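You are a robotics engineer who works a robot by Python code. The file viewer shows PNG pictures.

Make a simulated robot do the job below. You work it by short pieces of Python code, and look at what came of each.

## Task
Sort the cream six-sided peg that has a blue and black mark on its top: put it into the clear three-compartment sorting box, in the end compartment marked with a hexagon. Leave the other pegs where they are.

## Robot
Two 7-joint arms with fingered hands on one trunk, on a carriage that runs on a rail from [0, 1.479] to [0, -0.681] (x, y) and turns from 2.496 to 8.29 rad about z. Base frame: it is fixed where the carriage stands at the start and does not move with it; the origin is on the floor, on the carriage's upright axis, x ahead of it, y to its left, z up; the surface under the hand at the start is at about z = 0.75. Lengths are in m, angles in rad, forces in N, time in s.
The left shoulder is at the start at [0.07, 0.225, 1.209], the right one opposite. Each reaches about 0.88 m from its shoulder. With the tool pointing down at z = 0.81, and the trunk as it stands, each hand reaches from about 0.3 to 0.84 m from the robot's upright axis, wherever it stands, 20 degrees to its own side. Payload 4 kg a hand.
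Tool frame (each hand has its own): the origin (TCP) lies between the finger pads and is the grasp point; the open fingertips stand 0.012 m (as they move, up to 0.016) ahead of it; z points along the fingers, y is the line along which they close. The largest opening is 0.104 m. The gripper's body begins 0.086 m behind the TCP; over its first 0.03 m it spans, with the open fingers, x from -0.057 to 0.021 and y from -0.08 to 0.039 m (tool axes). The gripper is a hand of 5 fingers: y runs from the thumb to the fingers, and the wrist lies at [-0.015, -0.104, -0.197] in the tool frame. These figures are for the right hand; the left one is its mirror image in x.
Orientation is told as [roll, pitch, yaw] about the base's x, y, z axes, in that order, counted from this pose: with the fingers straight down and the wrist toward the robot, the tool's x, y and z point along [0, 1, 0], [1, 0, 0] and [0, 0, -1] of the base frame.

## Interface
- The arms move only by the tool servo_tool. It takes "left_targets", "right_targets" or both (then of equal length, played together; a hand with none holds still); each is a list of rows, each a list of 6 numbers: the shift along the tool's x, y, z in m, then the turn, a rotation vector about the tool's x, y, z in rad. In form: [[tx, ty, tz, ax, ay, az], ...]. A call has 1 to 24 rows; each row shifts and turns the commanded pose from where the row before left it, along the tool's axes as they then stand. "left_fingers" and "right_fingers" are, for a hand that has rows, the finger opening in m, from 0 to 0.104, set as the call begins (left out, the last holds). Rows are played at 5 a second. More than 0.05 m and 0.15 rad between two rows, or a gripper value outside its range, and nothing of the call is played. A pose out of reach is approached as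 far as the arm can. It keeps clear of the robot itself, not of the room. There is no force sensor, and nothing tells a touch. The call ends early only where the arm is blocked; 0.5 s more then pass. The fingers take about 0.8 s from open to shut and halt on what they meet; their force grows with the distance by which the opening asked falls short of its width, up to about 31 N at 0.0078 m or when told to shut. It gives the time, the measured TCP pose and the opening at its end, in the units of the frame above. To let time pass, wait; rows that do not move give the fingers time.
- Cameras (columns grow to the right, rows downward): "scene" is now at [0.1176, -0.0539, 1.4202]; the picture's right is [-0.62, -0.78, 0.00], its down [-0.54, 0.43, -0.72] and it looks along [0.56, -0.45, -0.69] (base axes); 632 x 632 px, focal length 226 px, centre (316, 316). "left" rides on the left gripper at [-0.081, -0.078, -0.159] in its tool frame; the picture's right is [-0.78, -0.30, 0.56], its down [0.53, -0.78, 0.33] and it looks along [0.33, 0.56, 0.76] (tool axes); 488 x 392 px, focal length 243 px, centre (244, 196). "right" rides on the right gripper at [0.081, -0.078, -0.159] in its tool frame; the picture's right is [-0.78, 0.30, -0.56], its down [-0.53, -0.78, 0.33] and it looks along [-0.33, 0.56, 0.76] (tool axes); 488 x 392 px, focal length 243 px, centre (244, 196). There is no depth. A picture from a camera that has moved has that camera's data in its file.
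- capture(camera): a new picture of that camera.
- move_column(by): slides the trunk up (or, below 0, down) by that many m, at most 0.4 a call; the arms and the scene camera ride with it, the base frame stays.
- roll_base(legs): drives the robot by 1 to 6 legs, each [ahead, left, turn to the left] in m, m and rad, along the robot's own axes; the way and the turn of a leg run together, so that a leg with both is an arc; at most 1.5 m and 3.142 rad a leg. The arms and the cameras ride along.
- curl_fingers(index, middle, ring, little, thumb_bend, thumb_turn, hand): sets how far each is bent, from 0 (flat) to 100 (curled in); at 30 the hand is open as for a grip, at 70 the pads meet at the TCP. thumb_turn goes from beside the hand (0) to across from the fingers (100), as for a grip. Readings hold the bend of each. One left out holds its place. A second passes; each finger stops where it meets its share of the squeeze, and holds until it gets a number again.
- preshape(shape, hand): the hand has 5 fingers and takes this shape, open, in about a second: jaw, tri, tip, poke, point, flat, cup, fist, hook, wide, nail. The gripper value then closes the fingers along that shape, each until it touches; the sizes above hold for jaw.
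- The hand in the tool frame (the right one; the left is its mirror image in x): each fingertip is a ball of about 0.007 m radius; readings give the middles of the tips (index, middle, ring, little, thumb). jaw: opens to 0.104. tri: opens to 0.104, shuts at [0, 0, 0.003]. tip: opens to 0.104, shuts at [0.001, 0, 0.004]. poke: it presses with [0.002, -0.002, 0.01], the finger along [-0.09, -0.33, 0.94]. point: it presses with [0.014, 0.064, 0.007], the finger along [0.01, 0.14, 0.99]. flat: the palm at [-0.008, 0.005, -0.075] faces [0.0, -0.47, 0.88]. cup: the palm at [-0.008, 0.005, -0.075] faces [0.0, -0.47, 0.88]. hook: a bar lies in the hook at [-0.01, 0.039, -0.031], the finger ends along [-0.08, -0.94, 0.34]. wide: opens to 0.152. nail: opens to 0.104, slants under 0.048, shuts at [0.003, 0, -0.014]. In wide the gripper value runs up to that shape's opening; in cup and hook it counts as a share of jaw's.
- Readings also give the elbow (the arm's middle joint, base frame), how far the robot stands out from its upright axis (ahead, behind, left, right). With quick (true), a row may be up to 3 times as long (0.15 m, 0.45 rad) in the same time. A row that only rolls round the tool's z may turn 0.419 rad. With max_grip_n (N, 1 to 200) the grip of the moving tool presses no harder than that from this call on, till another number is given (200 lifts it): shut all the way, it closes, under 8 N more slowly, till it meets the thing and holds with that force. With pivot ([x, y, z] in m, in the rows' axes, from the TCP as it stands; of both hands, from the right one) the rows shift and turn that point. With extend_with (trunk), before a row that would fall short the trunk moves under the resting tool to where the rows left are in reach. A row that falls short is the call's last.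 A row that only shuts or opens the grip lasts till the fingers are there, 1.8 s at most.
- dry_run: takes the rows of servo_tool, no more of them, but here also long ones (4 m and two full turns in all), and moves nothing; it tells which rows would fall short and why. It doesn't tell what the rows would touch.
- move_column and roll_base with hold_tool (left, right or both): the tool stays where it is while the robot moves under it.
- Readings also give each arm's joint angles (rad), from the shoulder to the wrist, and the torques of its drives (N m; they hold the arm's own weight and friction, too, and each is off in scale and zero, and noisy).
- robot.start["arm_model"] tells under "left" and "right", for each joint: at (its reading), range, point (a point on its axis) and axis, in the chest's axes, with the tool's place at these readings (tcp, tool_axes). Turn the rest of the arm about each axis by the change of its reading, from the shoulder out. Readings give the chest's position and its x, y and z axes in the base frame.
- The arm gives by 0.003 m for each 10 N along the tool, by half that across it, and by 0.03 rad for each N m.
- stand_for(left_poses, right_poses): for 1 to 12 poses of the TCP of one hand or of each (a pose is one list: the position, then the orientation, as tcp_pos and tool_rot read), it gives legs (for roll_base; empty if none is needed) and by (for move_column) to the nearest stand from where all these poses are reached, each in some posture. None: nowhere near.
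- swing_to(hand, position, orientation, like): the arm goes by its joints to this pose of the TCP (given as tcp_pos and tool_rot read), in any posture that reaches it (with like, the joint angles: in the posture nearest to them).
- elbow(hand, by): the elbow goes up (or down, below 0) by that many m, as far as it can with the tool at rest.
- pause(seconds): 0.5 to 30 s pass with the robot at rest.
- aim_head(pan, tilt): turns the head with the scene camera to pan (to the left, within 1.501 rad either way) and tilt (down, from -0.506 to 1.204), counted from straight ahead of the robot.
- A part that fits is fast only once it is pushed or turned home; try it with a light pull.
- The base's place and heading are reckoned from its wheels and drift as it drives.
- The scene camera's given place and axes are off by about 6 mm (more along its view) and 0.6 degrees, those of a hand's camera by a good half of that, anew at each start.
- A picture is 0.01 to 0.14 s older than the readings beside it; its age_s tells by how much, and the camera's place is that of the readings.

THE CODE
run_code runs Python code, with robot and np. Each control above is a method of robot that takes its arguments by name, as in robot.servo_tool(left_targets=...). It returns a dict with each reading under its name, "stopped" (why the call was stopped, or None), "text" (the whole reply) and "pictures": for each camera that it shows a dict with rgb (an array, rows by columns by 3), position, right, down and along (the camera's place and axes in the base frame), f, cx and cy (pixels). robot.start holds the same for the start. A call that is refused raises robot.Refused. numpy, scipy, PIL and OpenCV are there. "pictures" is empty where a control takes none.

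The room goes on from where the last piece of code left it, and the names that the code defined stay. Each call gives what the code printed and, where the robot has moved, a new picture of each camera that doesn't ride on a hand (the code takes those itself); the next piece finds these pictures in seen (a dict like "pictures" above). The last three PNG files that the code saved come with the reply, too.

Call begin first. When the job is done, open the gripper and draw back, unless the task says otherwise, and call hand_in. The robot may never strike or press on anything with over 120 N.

Request:
begin()

```text
The code runs in /workdir/runs/start0.
t: 0.0
left_tcp_pos: [0.6381, -0.0413, 1.1181]
left_tool_rot: [-0.001, -0.002, 0.0]
left_grip_width: 0.1035
left_shape: jaw
left_bend: [30.0, 30.0, 30.0, 30.0, 30.0, 97.0]
left_fingertips: [[-0.006, 0.0586, 0.0034], [0.0111, 0.0596, 0.004], [0.0278, 0.06, -0.0009], [0.0434, 0.0577, -0.0183], [0.0003, -0.0586, 0.0028]]
left_joint angles: [1.353, 0.012, -0.895, 1.36, 0.555, -1.803, 0.897]
left_joint torques: [18.65, 0.06, 6.29, 1.6, -0.72, 0.42, 0.09]
left_elbow: [0.4052, 0.2144, 1.1467]
right_tcp_pos: [0.3849, -0.4619, 1.0499]
right_tool_rot: [-0.001, 0.0, 0.001]
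right_grip_width: 0.1033
right_shape: jaw
right_bend: [30.0, 30.0, 30.0, 30.0, 30.0, 97.0]
right_fingertips: [[0.0054, 0.0584, 0.0032], [-0.0109, 0.0591, 0.004], [-0.0277, 0.059, -0.0002], [-0.0429, 0.0573, -0.0195], [-0.0005, -0.0591, 0.0016]]
right_joint angles: [0.047, 2.559, -0.742, 2.218, 0.375, 0.124, 1.862]
right_joint torques: [5.24, 11.09, 3.45, -3.57, 0.13, -0.19, -0.03]
right_elbow: [0.0718, -0.4245, 1.4869]
trunk travel left (down, up): [-0.704, 0.236]
robot x, y, heading: [0.0001, -0.0014, 0.001]
stands out: [0.715, 0.228, 1.699, 0.901]
chest position: [0.001, -0.0003, 1.2082]
chest axes: [[1.0, 0.0, 0.0], [0.0, 1.0, 0.0], [0.0, 0.0, 1.0]]
head pan, tilt: [-0.672, 0.764]
at 0 s; pictures: scene
```

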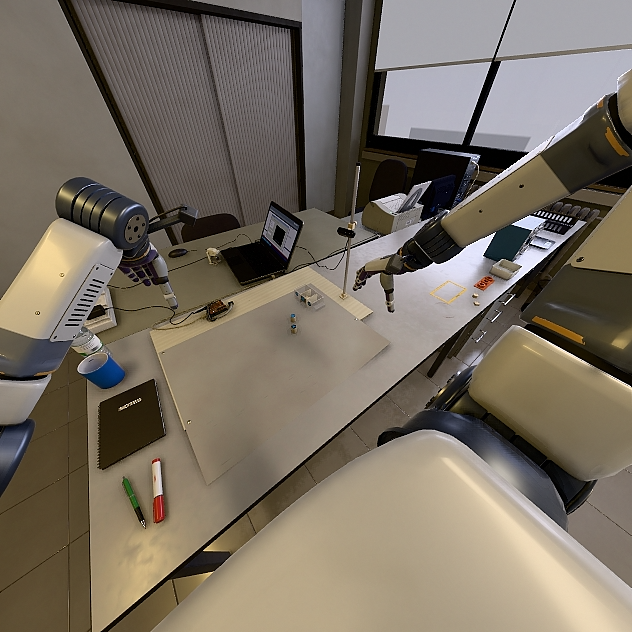

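```python
from PIL import Image
import cv2
print(robot.start.keys())
print(robot.start['arm_model'])
def save(p,name,box=None,scale=1):
    im=Image.fromarray(np.asarray(p['rgb']).astype(np.uint8))
    if box: im=im.crop(box)
    if scale!=1: im=im.resize((int(im.width*scale),int(im.height*scale)),Image.BICUBIC)
    im.save(name)
sc=robot.start['pictures']['scene']
print({k:v for k,v in sc.items() if k!='rgb'})
save(sc,'s.png',(240,240,400,380),6)
l=robot.capture(camera='left'); r=robot.capture(camera='right')
print(l['text'])
save(l['pictures']['left'],'l.png',scale=2); save(r['pictures']['right'],'r.png',scale=2)
```

```text
dict_keys(['stopped', 'text', 't', 'left_tcp_pos', 'left_tool_rot', 'left_grip_width', 'left_shape', 'left_bend', 'left_fingertips', 'left_joint angles', 'left_joint torques', 'left_elbow', 'right_tcp_pos', 'right_tool_rot', 'right_grip_width', 'right_shape', 'right_bend', 'right_fingertips', 'right_joint angles', 'right_joint torques', 'right_elbow', 'trunk travel left (down, up)', 'robot x, y, heading', 'stands out', 'chest position', 'chest axes', 'head pan, tilt', 'pictures', 'arm_model'])
{'left': {'at': [1.35193, 0.01257, -0.89623, 1.35961, 0.55484, -1.80275, 0.8978], 'range': [[-1.15192, 2.96706], [-0.40143, 2.56563], [-2.56563, 2.56563], [0.03491, 2.51327], [-2.86234, 2.86234], [-2.00713, 2.00713], [-3.00197, 3.00197]], 'point': [[0.07, 0.155, 0.0], [0.07, 0.225, 0.0], [0.1695, 0.2263, -0.0221], [0.4047, 0.2137, -0.0616], [0.4587, 0.1393, -0.0122], [0.5341, -0.0263, 0.1071], [0.5672, -0.0263, 0.0632]], 'axis': [[0.0, -1.0, 0.0], [0.217, 0.0, 0.9762], [-0.9761, -0.0126, 0.217], [-0.1618, -0.6245, -0.7641], [-0.3465, 0.7609, -0.5486], [-0.6243, -0.6236, -0.4705], [-0.6016, -0.0003, 0.7988]], 'slides': [False, False, False, False, False, False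, False], 'tcp': [0.6385, -0.0413, -0.0901], 'tool_axes': [[-0.0004, 1.0, 0.0001], [1.0, 0.0004, -0.0002], [-0.0002, 0.0001, -1.0]]}, 'right': {'at': [0.04747, 2.5583, -0.74194, 2.21814, 0.37559, 0.12357, 1.86139], 'range': [[-1.15192, 2.96706], [-0.40143, 2.56563], [-2.56563, 2.56563], [0.03491, 2.51327], [-2.86234, 2.86234], [-2.00713, 2.00713], [-3.00197, 3.00197]], 'point': [[0.07, -0.155, 0.0], [0.07, -0.225, 0.0], [0.0659, -0.2812, 0.085], [0.0716, -0.4236, 0.2767], [0.1441, -0.4512, 0.207], [0.2802, -0.4768, 0.0391], [0.3133, -0.4768, -0.0048]], 'axis': [[0.0, -1.0, 0.0], [-0.9989, 0.0, -0.0475], [-0.0397, -0.5508, 0.8337], [0.6556, 0.6153, 0.4377], [0.6254, -0.1177, -0.7714], [0.7651, 0.2865, 0.5766], [0.6018, 0.0004, -0.7987]], 'slides': [False, False, False, False, False, False, False], 'tcp': [0.3846, -0.4617, -0.1581], 'tool_axes': [[-0.0001, 1.0, 0.0004], [1.0, 0.0001, 0.0], [0.0, 0.0004, -1.0]]}}
{'position': array([ 0.1176, -0.0539,  1.4202]), 'right': array([-0.6229, -0.7823,  0.    ]), 'down': array([-0.5417,  0.4313, -0.7215]), 'along': array([ 0.5644, -0.4495, -0.6924]), 'f': 225.8, 'cx': 316.0, 'cy': 316.0, 'age_s': 0.021}
taken
at 0 s; pictures: s.png, l.png, r.png
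```

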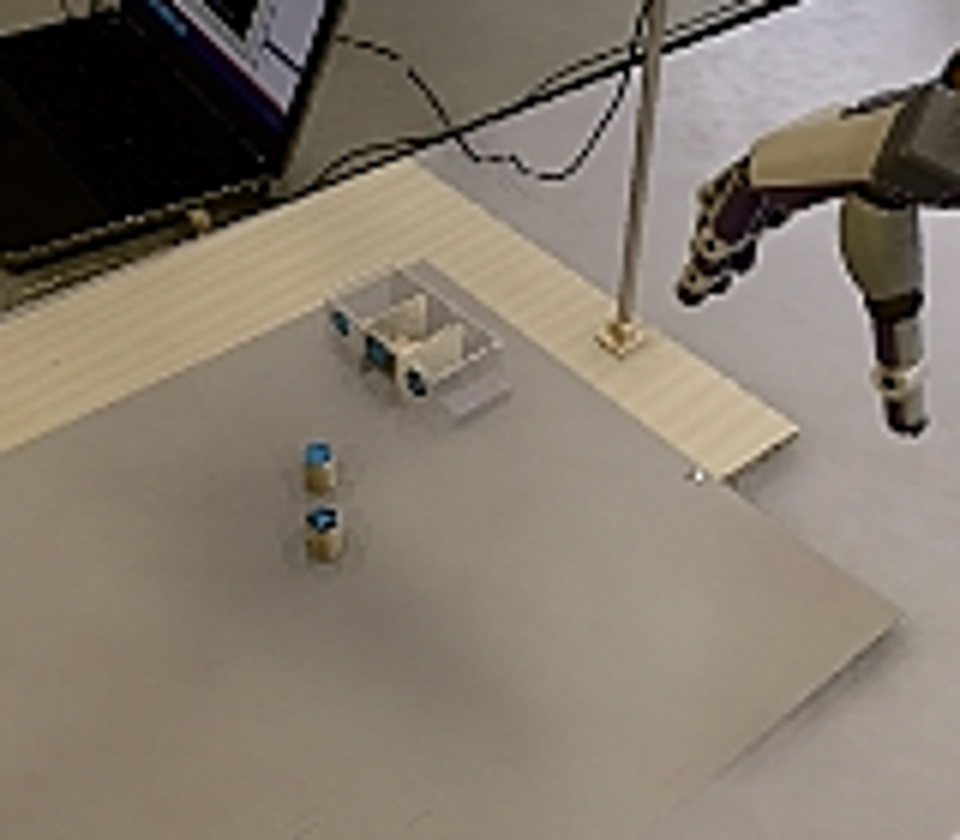

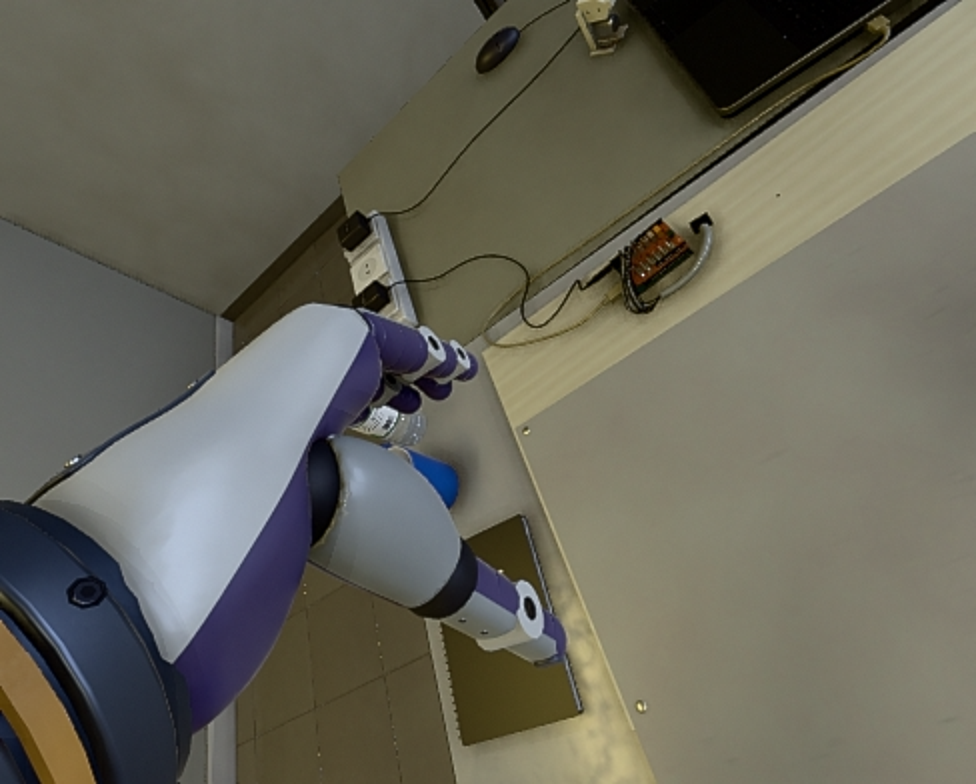

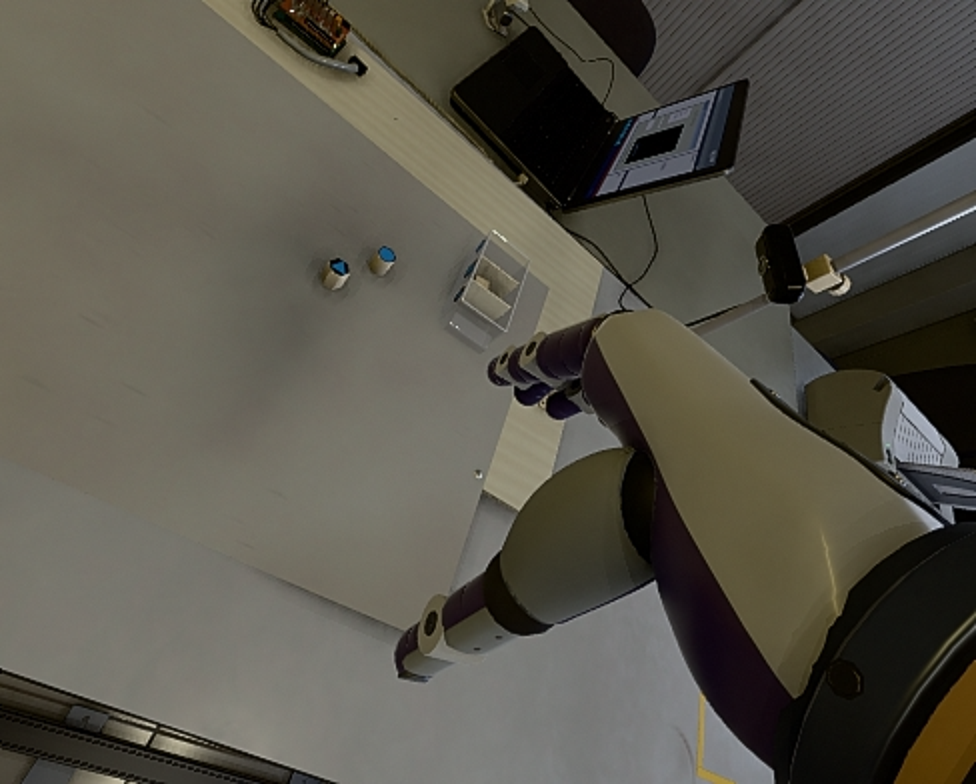

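```python
rp=r['pictures']['right']
print({k:v for k,v in rp.items() if k!='rgb'})
def ray(p,u,v):
    d=np.array(p['along'])+np.array(p['right'])*(u-p['cx'])/p['f']+np.array(p['down'])*(v-p['cy'])/p['f']
    return np.array(p['position']),d/np.linalg.norm(d)
def onz(p,u,v,z):
    o,d=ray(p,u,v); return o+d*(z-o[2])/d[2]
def tri(obs):
    A=np.zeros((3,3));b=np.zeros(3)
    for p,u,v in obs:
        o,d=ray(p,u,v);M=np.eye(3)-np.outer(d,d);A+=M;b+=M@o
    x=np.linalg.solve(A,b)
    return x,[np.round(np.array(proj(p,x))-[u,v],2) for p,u,v in obs]
def proj(p,x):
    d=np.array(x)-np.array(p['position']);z=d@np.array(p['along'])
    return (p['cx']+p['f']*(d@np.array(p['right']))/z,p['cy']+p['f']*(d@np.array(p['down']))/z)
np.set_printoptions(precision=4,suppress=True)
S=lambda u,v:(sc,240+u/6,240+v/6)
R=lambda u,v:(rp,u/2,v/2)
print('A',tri([S(322,519),R(339,267)]))
print('B',tri([S(318,453),R(387,254)]))
print('screw',tri([S(698,476),R(479,474)]))
print('boxcorner',tri([S(330,302),R(495,231)]))
print('boxcorner',tri([S(424,261),R(530,265)]))
print('boxcorner',tri([S(501,342),R(506,332)]))
print('pole base',onz(*S(620,340),0.75))
print('webcam',tri([(sc,346,232),R(780,262)]))
save(rp,'r.png',(150,100,290,190),7)
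```

```text
{'position': array([ 0.3072, -0.3806,  1.21  ]), 'right': array([ 0.296 , -0.7767,  0.556 ]), 'down': array([-0.7769, -0.5344, -0.333 ]), 'along': array([ 0.5557, -0.3334, -0.7616]), 'f': 243.3, 'cx': 244.0, 'cy': 196.0, 'age_s': 0.045}
A (array([ 0.6388, -0.3598,  0.7891]), [array([0.14, 0.18]), array([ 0.21, -0.34])])
B (array([ 0.6904, -0.3917,  0.7907]), [array([0.05, 0.05]), array([ 0.07, -0.09])])
screw (array([ 0.5379, -0.6051,  0.7554]), [array([0.12, 0.06]), array([ 0.03, -0.21])])
boxcorner (array([ 0.8082, -0.4831,  0.8098]), [array([-0.21, -1.01]), array([-1.37,  1.22])])
boxcorner (array([ 0.7494, -0.5278,  0.8555]), [array([-0.03, -0.21]), array([-0.29,  0.26])])
boxcorner (array([ 0.6911, -0.5521,  0.8049]), [array([0.05, 0.07]), array([ 0.1 , -0.11])])
pole base [ 0.6866 -0.6715  0.75  ]
webcam (array([ 0.6714, -0.6337,  1.0776]), [array([ 0.27, -0.39]), array([-1.12, -0.02])])
at 0 s; pictures: r.png
```

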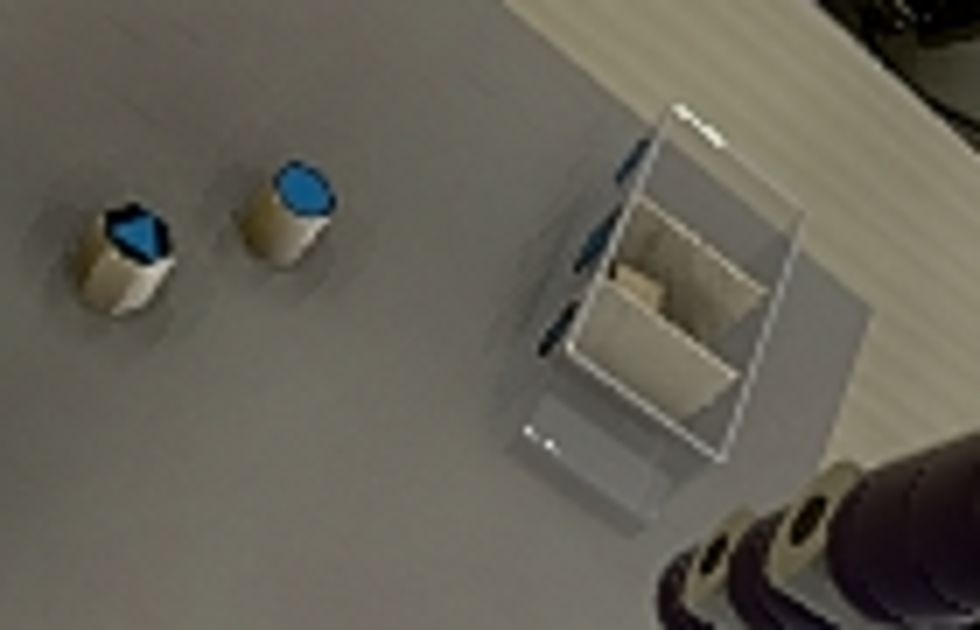

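```python
from scipy.spatial.transform import Rotation as Rot
R0=np.array([[0,1,0],[1,0,0],[0,0,-1.]]).T
def Rof(rpy): return Rot.from_euler('xyz',rpy).as_matrix()@R0
def rpyof(Rm): return Rot.from_matrix(Rm@R0.T).as_euler('xyz')
last=dict(robot.start)
def upd(res):
    global last
    for k,v in res.items():
        if k not in('pictures',): last[k]=v
    return res
def rows_to(pos,rpy,hand='right',step=0.03,astep=0.1,frm=None):
    p0,r0=frm if frm else (last[hand+'_tcp_pos'],last[hand+'_tool_rot'])
    p0=np.array(p0);Ra=Rof(r0);Rb=Rof(rpy);pos=np.array(pos)
    rv=Rot.from_matrix(Ra.T@Rb).as_rotvec()
    n=int(max(1,np.ceil(np.linalg.norm(pos-p0)/step),np.ceil(np.linalg.norm(rv)/astep)))
    rows=[];Rc=Ra
    for i in range(n):
        rows.append(list(Rc.T@((pos-p0)/n))+list(rv/n))
        Rc=Rc@Rot.from_rotvec(rv/n).as_matrix()
    return [[float(x) for x in r_] for r_ in rows]
def show(hand='right'):
    print({k:last[k] for k in ['t','stopped',hand+'_tcp_pos',hand+'_tool_rot',hand+'_grip_width',hand+'_elbow',hand+'_joint angles','chest position']})
def go(pos,rpy,hand='right',step=0.03,astep=0.1,**kw):
    rows=rows_to(pos,rpy,hand,step,astep)
    for i in range(0,len(rows),24):
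        res=upd(robot.servo_tool(**{hand+'_targets':rows[i:i+24]},**kw))
        if res['stopped']: print('STOP',res['text']);break
    show(hand);return res
def cap(c='right'):
    return robot.capture(camera=c)['pictures'][c]
rows=rows_to([0.58,-0.37,0.92],[0,0,0])
print(robot.dry_run(right_targets=rows)['text'])
res=go([0.58,-0.37,0.92],[0,0,0])
print(res['text'])
p1=cap(); save(p1,'r.png',scale=2)
```

```text
every row is in reach
right fingertips at the last pose, as now bent (base frame): [[0.638, -0.364, 0.918], [0.639, -0.381, 0.917], [0.639, -0.398, 0.921], [0.637, -0.413, 0.94], [0.521, -0.37, 0.919]]
{'t': 2.4, 'stopped': None, 'right_tcp_pos': [0.5807, -0.371, 0.9202], 'right_tool_rot': [-0.001, 0.002, 0.001], 'right_grip_width': 0.1039, 'right_elbow': [0.289, -0.4249, 1.3713], 'right_joint angles': [-0.848, 2.506, 0.047, 1.784, 0.562, -0.175, 1.955], 'chest position': [0.0012, -0.0002, 1.2082]}
t: 2.4
left_tcp_pos: [0.6383, -0.0413, 1.118]
left_tool_rot: [-0.001, -0.002, 0.0]
left_grip_width: 0.1035
left_shape: jaw
left_bend: [30.0, 30.0, 30.0, 30.0, 30.0, 97.0]
left_fingertips: [[-0.006, 0.0586, 0.0034], [0.0111, 0.0596, 0.004], [0.0278, 0.06, -0.0009], [0.0434, 0.0577, -0.0183], [0.0003, -0.0586, 0.0028]]
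left_joint angles: [1.353, 0.012, -0.897, 1.36, 0.555, -1.803, 0.897]
left_joint torques: [18.29, -0.15, 6.45, 1.44, -0.69, 0.46, 0.06]
left_elbow: [0.4052, 0.2144, 1.1467]
right_tcp_pos: [0.5807, -0.371, 0.9202]
right_tool_rot: [-0.001, 0.002, 0.001]
right_grip_width: 0.1039
right_shape: jaw
right_bend: [30.0, 30.0, 30.0, 30.0, 30.0, 97.0]
right_fingertips: [[0.0054, 0.0584, 0.0032], [-0.0109, 0.0591, 0.004], [-0.0277, 0.059, -0.0002], [-0.0429, 0.0573, -0.0195], [-0.0005, -0.0591, 0.0016]]
right_joint angles: [-0.848, 2.506, 0.047, 1.784, 0.562, -0.175, 1.955]
right_joint torques: [15.81, 5.66, 4.15, -2.96, -0.16, -0.33, -0.06]
right_elbow: [0.289, -0.4249, 1.3713]
right joints allow a turn about the tool's z of: [1.396, -1.396]
trunk travel left (down, up): [-0.704, 0.236]
robot x, y, heading: [0.0001, -0.0014, 0.001]
stands out: [0.715, 0.228, 1.699, 0.901]
chest position: [0.0012, -0.0002, 1.2082]
chest axes: [[1.0, 0.0, -0.0002], [0.0, 1.0, -0.0001], [0.0002, 0.0001, 1.0]]
head pan, tilt: [-0.672, 0.764]
at 2 s; pictures: scene, r.png
```

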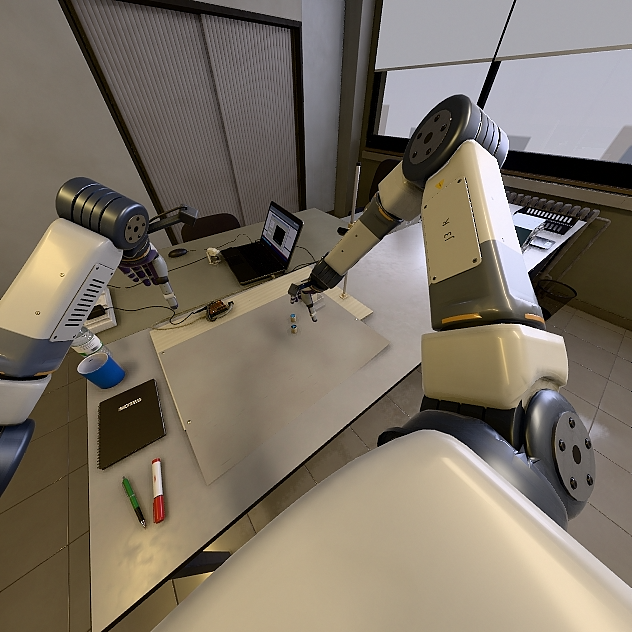

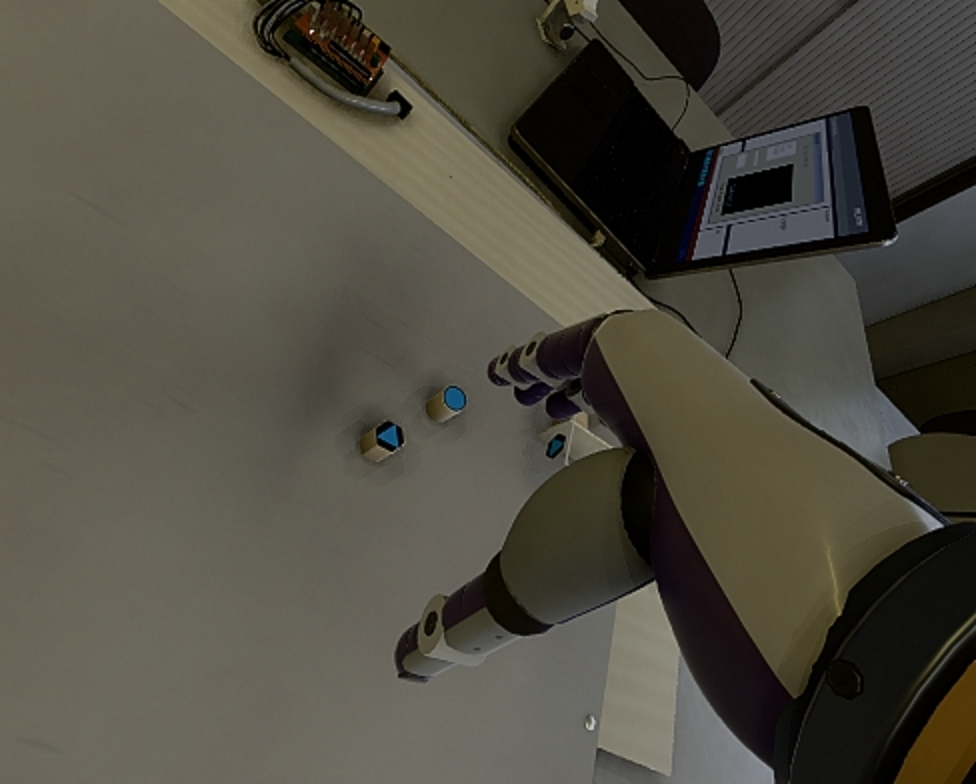

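```python
rows=rows_to([0.62,-0.40,0.88],[0,0,-0.8])
d=robot.dry_run(right_targets=rows)['text'];print(d)
if 'every row' in d:
    res=go([0.62,-0.40,0.88],[0,0,-0.8])
    p2=cap(); save(p2,'r.png',scale=2)
    u,v=proj(p2,[0.745,-0.51,0.79]);save(p2,'r2.png',(int(u)-70,int(v)-70,int(u)+70,int(v)+70),7);print(int(u)-70,int(v)-70)
save(p1,'r3.png',(170,180,250,240),12)
```

```text
every row is in reach
right fingertips at the last pose, as now bent (base frame): [[0.664, -0.436, 0.877], [0.652, -0.449, 0.876], [0.64, -0.461, 0.88], [0.628, -0.47, 0.899], [0.578, -0.356, 0.878]]
{'t': 4.6, 'stopped': None, 'right_tcp_pos': [0.6192, -0.3993, 0.8807], 'right_tool_rot': [0.004, -0.001, -0.804], 'right_grip_width': 0.1039, 'right_elbow': [0.326, -0.4294, 1.3015], 'right_joint angles': [-1.161, 2.468, 0.445, 1.569, 1.119, -0.815, 1.983], 'chest position': [0.0006, -0.0007, 1.2092]}
164 75
at 5 s; pictures: scene, r.png, r2.png, r3.png
```

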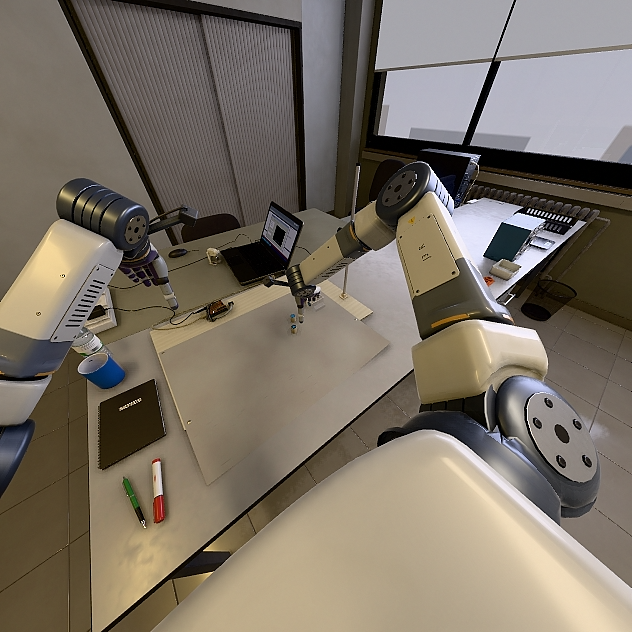

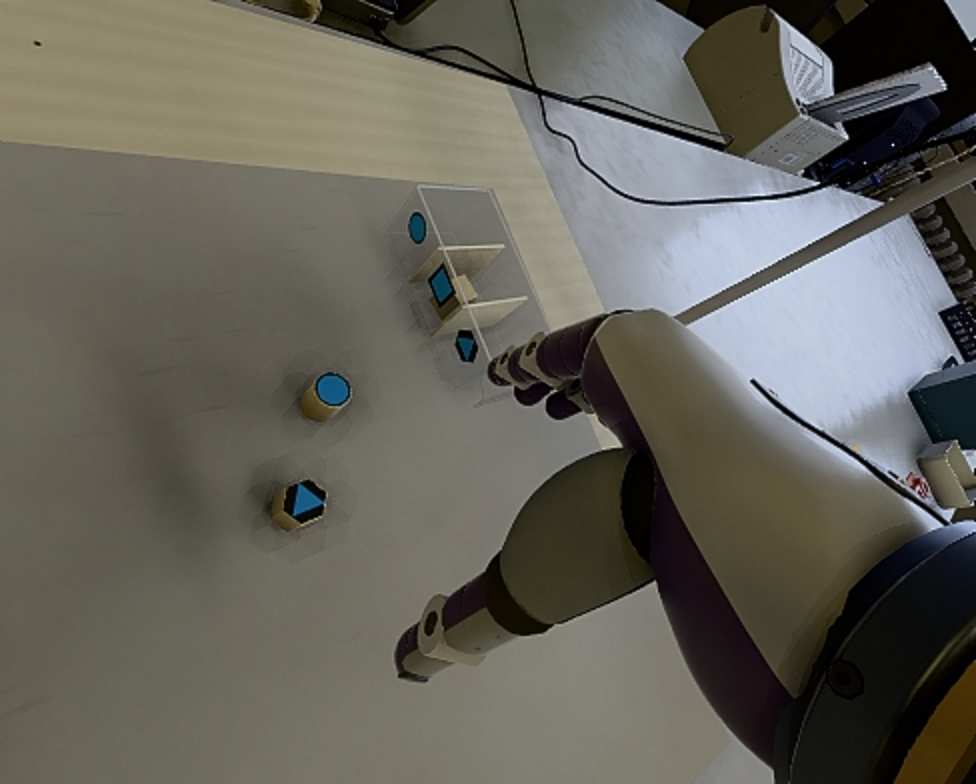

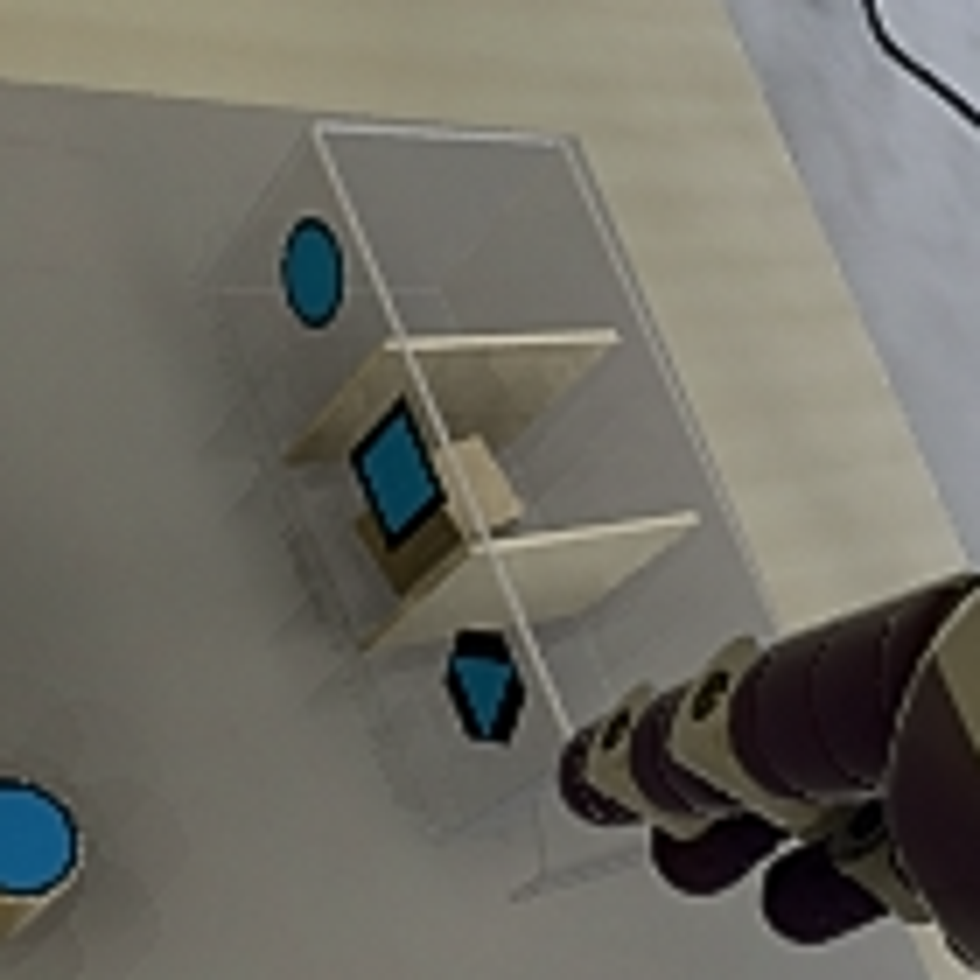

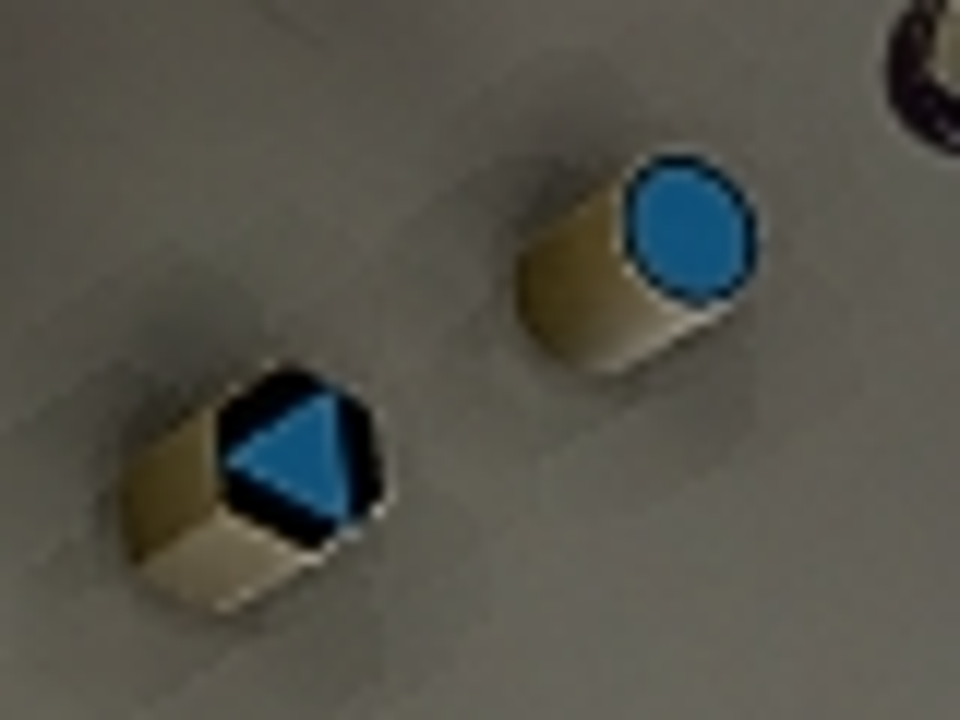

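```python
res=go([0.62,-0.475,0.87],[0,0,-0.7])
p3=cap(); save(p3,'r.png',scale=2)
def crop(p,x,name,h=70,s=7):
    u,v=proj(p,x);u0,v0=int(u)-h,int(v)-h
    save(p,name,(u0,v0,u0+2*h,v0+2*h),s);print(name,u0,v0,s);return lambda a,b:(p,u0+a/s,v0+b/s)
C3=crop(p3,[0.73,-0.515,0.785],'r2.png')
C2a=crop(p2,[0.639,-0.36,0.78],'r3.png',25,20)
```

```text
{'t': 5.7, 'stopped': None, 'right_tcp_pos': [0.6191, -0.4756, 0.8688], 'right_tool_rot': [-0.002, 0.003, -0.699], 'right_grip_width': 0.1039, 'right_elbow': [0.2995, -0.4599, 1.2895], 'right_joint angles': [-1.171, 2.351, 0.384, 1.454, 1.112, -0.623, 1.744], 'chest position': [0.0008, -0.0009, 1.2092]}
r2.png 136 90 7
r3.png 126 228 20
at 6 s; pictures: scene, r.png, r2.png, r3.png
```

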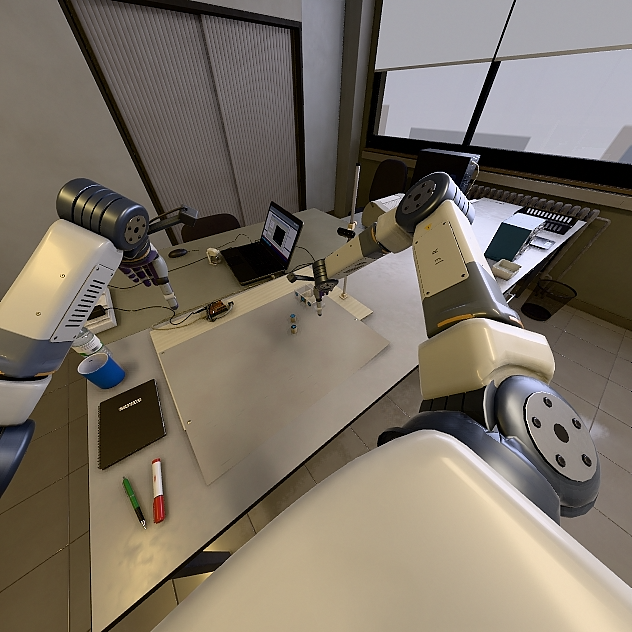

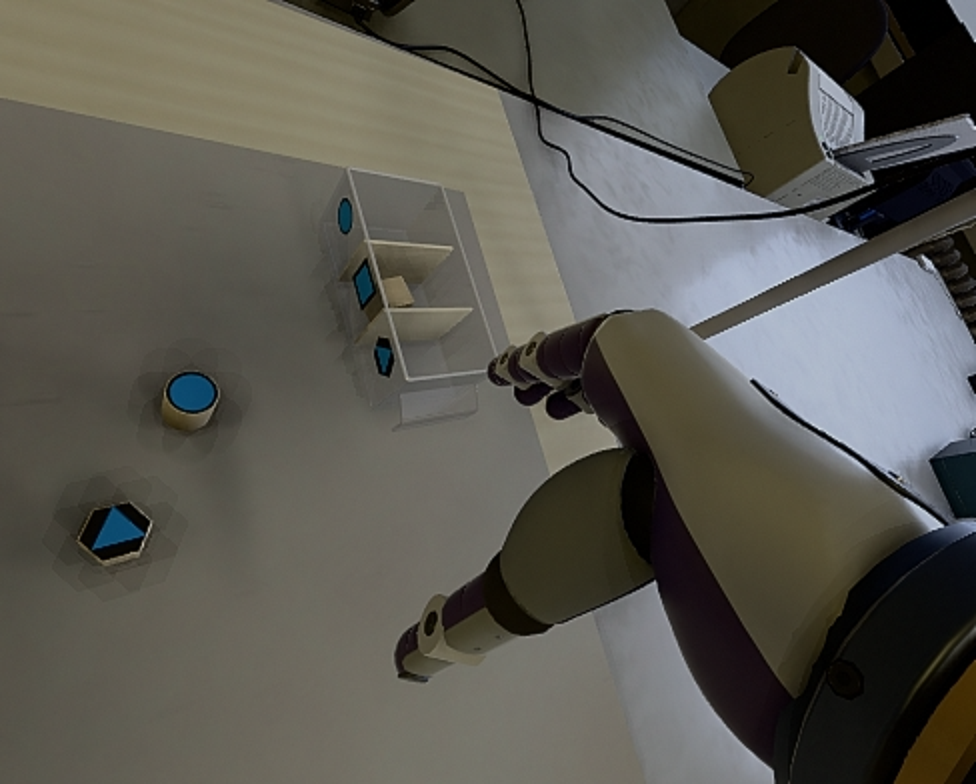

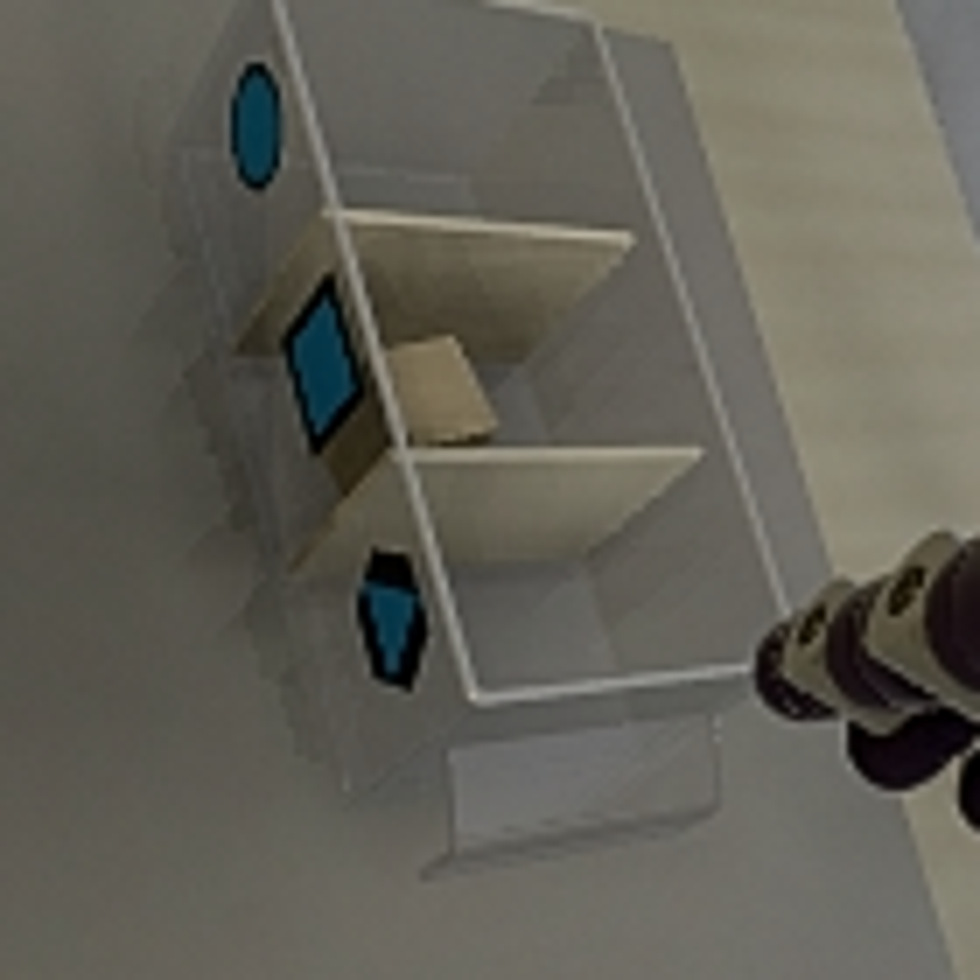

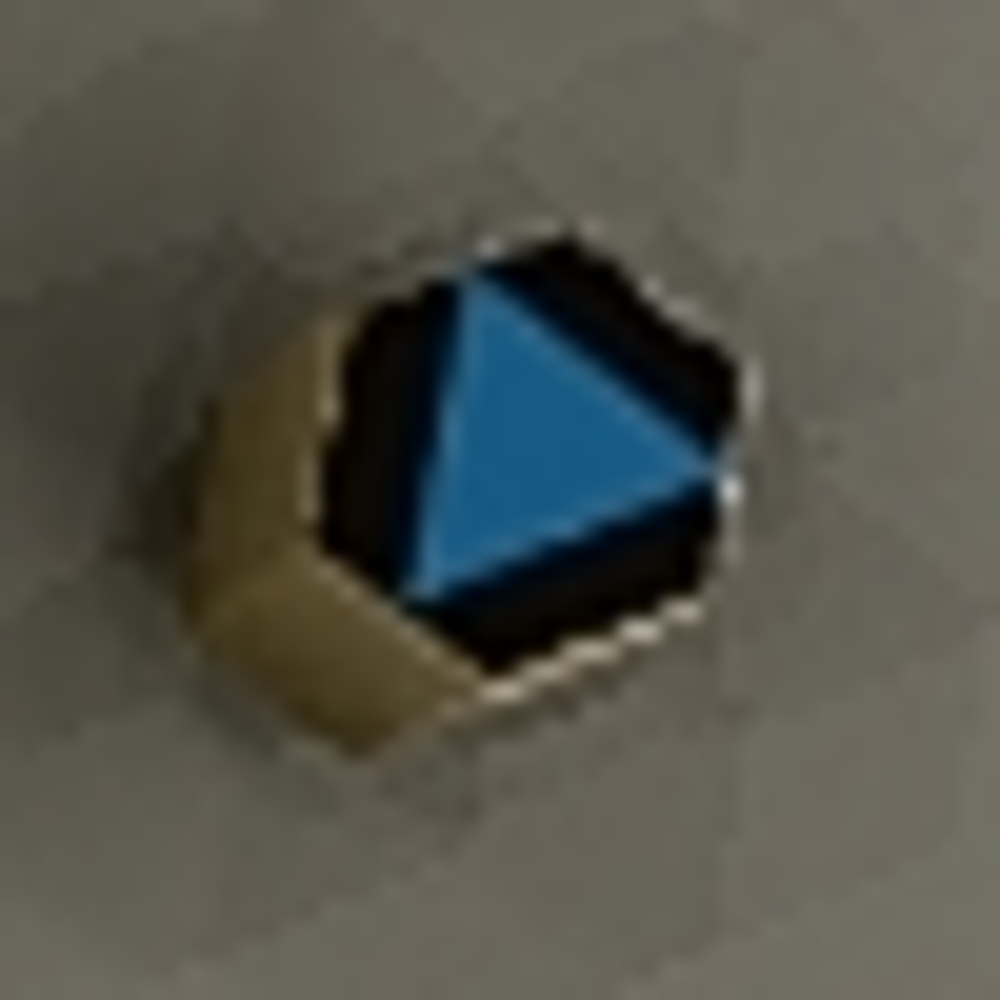

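```python
C0=lambda a,b:(rp,150+a/7,100+b/7)
C1=lambda a,b:(p1,170+a/12,180+b/12)
C2=lambda a,b:(p2,164+a/7,75+b/7)
def blue_c(p,x,h=15):
    u,v=proj(p,x);u0,v0=int(u)-h,int(v)-h
    im=np.asarray(p['rgb'])[v0:v0+2*h,u0:u0+2*h].astype(float)
    w=np.clip(im[...,2]-im[...,0]-15,0,None);yy,xx=np.mgrid[:2*h,:2*h]
    return (p,u0+0.5+(w*xx).sum()/w.sum(),v0+0.5+(w*yy).sum()/w.sum())
A,e=tri([blue_c(p,[0.639,-0.36,0.789],h) for p,h in((rp,10),(p1,12),(p2,16),(p3,22))]);print('A',A,e)
B,e=tri([blue_c(p,[0.69,-0.392,0.79],h) for p,h in((rp,10),(p1,12),(p2,16),(p3,22))]);print('B',B,e)
print('hex top corners')
H=[onz(*C2a(*q),A[2]) for q in[(330,315),(575,215),(760,360),(725,600),(490,705),(305,555)]]
for h in H: print(h,np.linalg.norm((h-A)[:2]),np.degrees(np.arctan2(*(h-A)[1::-1])))
print('base',tri([C2a(360,760),C1(128,562)]), tri([C2a(185,615),C1(122,480)]))
# height from vertical edges
for top,bot in(((490,705),(360,760)),((305,555),(185,615))):
    t=onz(*C2a(*top),A[2]);zs=np.linspace(0.73,0.78,101)
    print(zs[np.argmin([np.linalg.norm((onz(*C2a(*bot),z)-t)[:2]) for z in zs])])
print('div near L',tri([C0(608,279),C2(470,549),C3(392,455)]))
print('div near R',tri([C0(738,374),C2(699,517),C3(703,453)]))
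print('div far L',tri([C0(640,200),C2(385,344),C3(325,213)]))
print('div far R',tri([C0(767,291),C2(618,336),C3(635,237)]))
print('rim near L',tri([C0(568,346),C3(474,697)]))
print('rim far L',tri([C0(676,108),C2(316,128),(p3,349/2,169/2)]))
print('rim far R',tri([C0(803,213),C2(568,141),C3(595,22)]))
print('div near L bottom',tri([C2(362,652),C3(293,572)]))
print('div far L bottom',tri([C2(287,462),C3(234,355)]))
print('rim near R',onz(*C0(722,459),0.805))
C3a=crop(p3,A,'r3.png',25,20)
```

```text
A [ 0.6401 -0.3613  0.7875] [array([0.39, 0.04]), array([-1.69, -1.25]), array([1.16, 0.43]), array([ 1.8 , -0.27])]
B [ 0.6935 -0.3928  0.7871] [array([0.39, 0.01]), array([-1.47, -1.12]), array([0.94, 0.4 ]), array([1.44, 0.16])]
hex top corners
[ 0.6502 -0.353   0.7875] 0.013018717946745433 39.2737996211738
[ 0.6513 -0.3655  0.7875] 0.012031219709734753 -20.663849478532914
[ 0.6415 -0.3721  0.7875] 0.010879942823622441 -82.61384713084318
[ 0.6307 -0.3668  0.7875] 0.010899181070224952 -149.61884920294895
[ 0.6298 -0.3547  0.7875] 0.012190612208021185 147.57711816179128
[ 0.6395 -0.3488  0.7875] 0.012522452211191899 92.67314834881901
base (array([ 0.6303, -0.3568,  0.7593]), [array([ 1.34, -0.63]), array([-1.01, -0.36])]) (array([ 0.6409, -0.3523,  0.7538]), [array([ 1.76, -0.76]), array([-1.26, -0.48])])
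0.7615000000000001
0.762
div near L (array([ 0.7293, -0.4889,  0.8015]), [array([-0.42,  0.08]), array([ 0.09, -0.31]), array([ 0.55, -0.21])])
div near R (array([ 0.728 , -0.5457,  0.8066]), [array([ 0.22, -0.01]), array([0.15, 0.32]), array([-0.51, -0.13])])
div far L (array([ 0.7742, -0.4882,  0.7998]), [array([ 0.04, -0.1 ]), array([-0.32,  0.05]), array([0.4 , 0.24])])
div far R (array([ 0.7715, -0.5444,  0.8064]), [array([ 0.22, -0.03]), array([0.17, 0.09]), array([-0.54,  0.18])])
rim near L (array([ 0.6829, -0.4845,  0.8137]), [array([ 0.18, -0.  ]), array([-0.32,  0.26])])
rim far L (array([ 0.8145, -0.4832,  0.8098]), [array([ 0.29, -0.17]), array([-0.25,  0.3 ]), array([-0.06,  0.35])])
rim far R (array([ 0.8133, -0.5446,  0.8124]), [array([ 0.68, -0.38]), array([-0.36,  1.05]), array([-0.43,  0.18])])
div near L bottom (array([ 0.7271, -0.4865,  0.7595]), [array([-0.02,  0.06]), array([ 0.01, -0.05])])
div far L bottom (array([ 0.7703, -0.4845,  0.7606]), [array([-0.06,  0.44]), array([ 0.09, -0.47])])
rim near R [ 0.6919 -0.5519  0.805 ]
r3.png 35 239 20
at 6 s; pictures: r3.png
```

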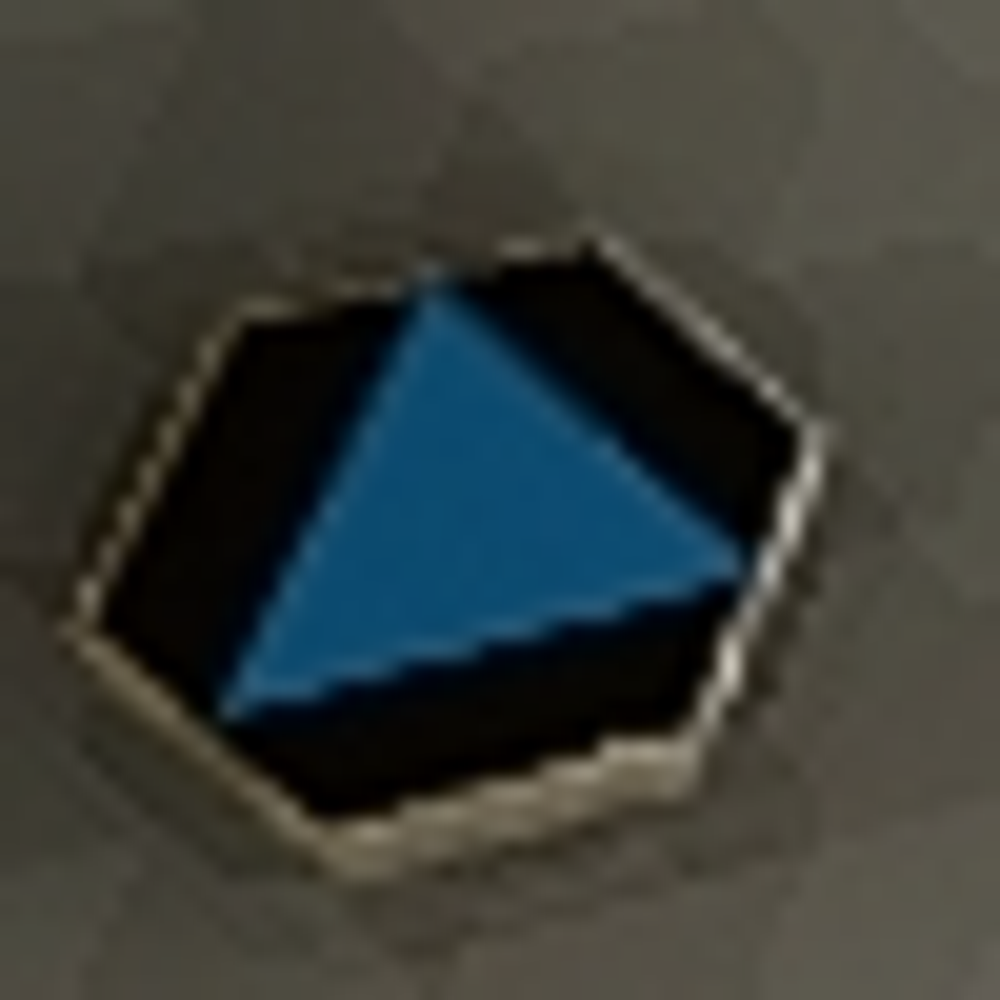

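```python
res=go([0.58,-0.38,0.92],[0,0,0])
ims=[];shapes={}
for sh in ['tip','nail']:
    res=upd(robot.preshape(shape=sh,hand='right'))
    print(sh,res['right_fingertips'],res['right_bend'],res['right_grip_width'])
    for w in (0.035,0.021):
        res=upd(robot.servo_tool(right_targets=[[0]*6]*3,right_fingers=w))
        print(sh,w,res['right_fingertips'],res['right_bend'],res['right_grip_width'])
    p=cap();shapes[sh]=(p,dict(last));save(p,sh+'.png',(160,110,420,370),4)
```

```text
{'t': 7.6, 'stopped': None, 'right_tcp_pos': [0.5814, -0.3798, 0.9208], 'right_tool_rot': [-0.002, -0.004, -0.003], 'right_grip_width': 0.1039, 'right_elbow': [0.263, -0.4695, 1.3416], 'right_joint angles': [-0.869, 2.325, 0.208, 1.773, 0.981, -0.3, 1.37], 'chest position': [-0.0011, -0.0009, 1.2077]}
tip [[-0.0005, 0.0573, 0.0033], [-0.0094, -0.0038, -0.046], [-0.0253, -0.0067, -0.0533], [-0.0361, -0.0096, -0.0566], [-0.0005, -0.0591, 0.0016]] [31.0, 92.0, 94.0, 93.0, 30.0, 97.0] 0.1036
tip 0.035 [[0.0003, 0.0241, 0.0035], [-0.0084, -0.0036, -0.0472], [-0.025, -0.0078, -0.0549], [-0.0364, -0.008, -0.0625], [-0.0005, -0.026, 0.0032]] [56.0, 93.0, 95.0, 96.0, 56.0, 100.0] 0.034
tip 0.021 [[0.0, 0.0172, 0.0036], [-0.0084, -0.0036, -0.0472], [-0.025, -0.0078, -0.0549], [-0.0367, -0.0081, -0.0618], [0.0004, -0.0178, 0.0027]] [61.0, 93.0, 95.0, 96.0, 62.0, 100.0] 0.0194
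nail [[0.0003, 0.0583, 0.0027], [-0.0084, -0.0036, -0.0472], [-0.025, -0.0078, -0.0549], [-0.0367, -0.0081, -0.0618], [0.0004, -0.0586, 0.0019]] [31.0, 93.0, 95.0, 96.0, 35.0, 98.0] 0.0921
nail 0.035 [[0.0017, 0.024, -0.0136], [-0.0084, -0.0036, -0.0472], [-0.025, -0.0078, -0.0549], [-0.0365, -0.0082, -0.0627], [0.0012, -0.0242, -0.0155]] [69.0, 93.0, 95.0, 96.0, 48.0, 100.0] 0.0346
nail 0.021 [[0.0027, 0.0164, -0.014], [-0.0084, -0.0036, -0.0472], [-0.025, -0.0078, -0.0549], [-0.0358, -0.0084, -0.0602], [0.0028, -0.018, -0.0151]] [72.0, 93.0, 95.0, 96.0, 50.0, 100.0] 0.0206
at 16 s; pictures: scene, tip.png, nail.png
```

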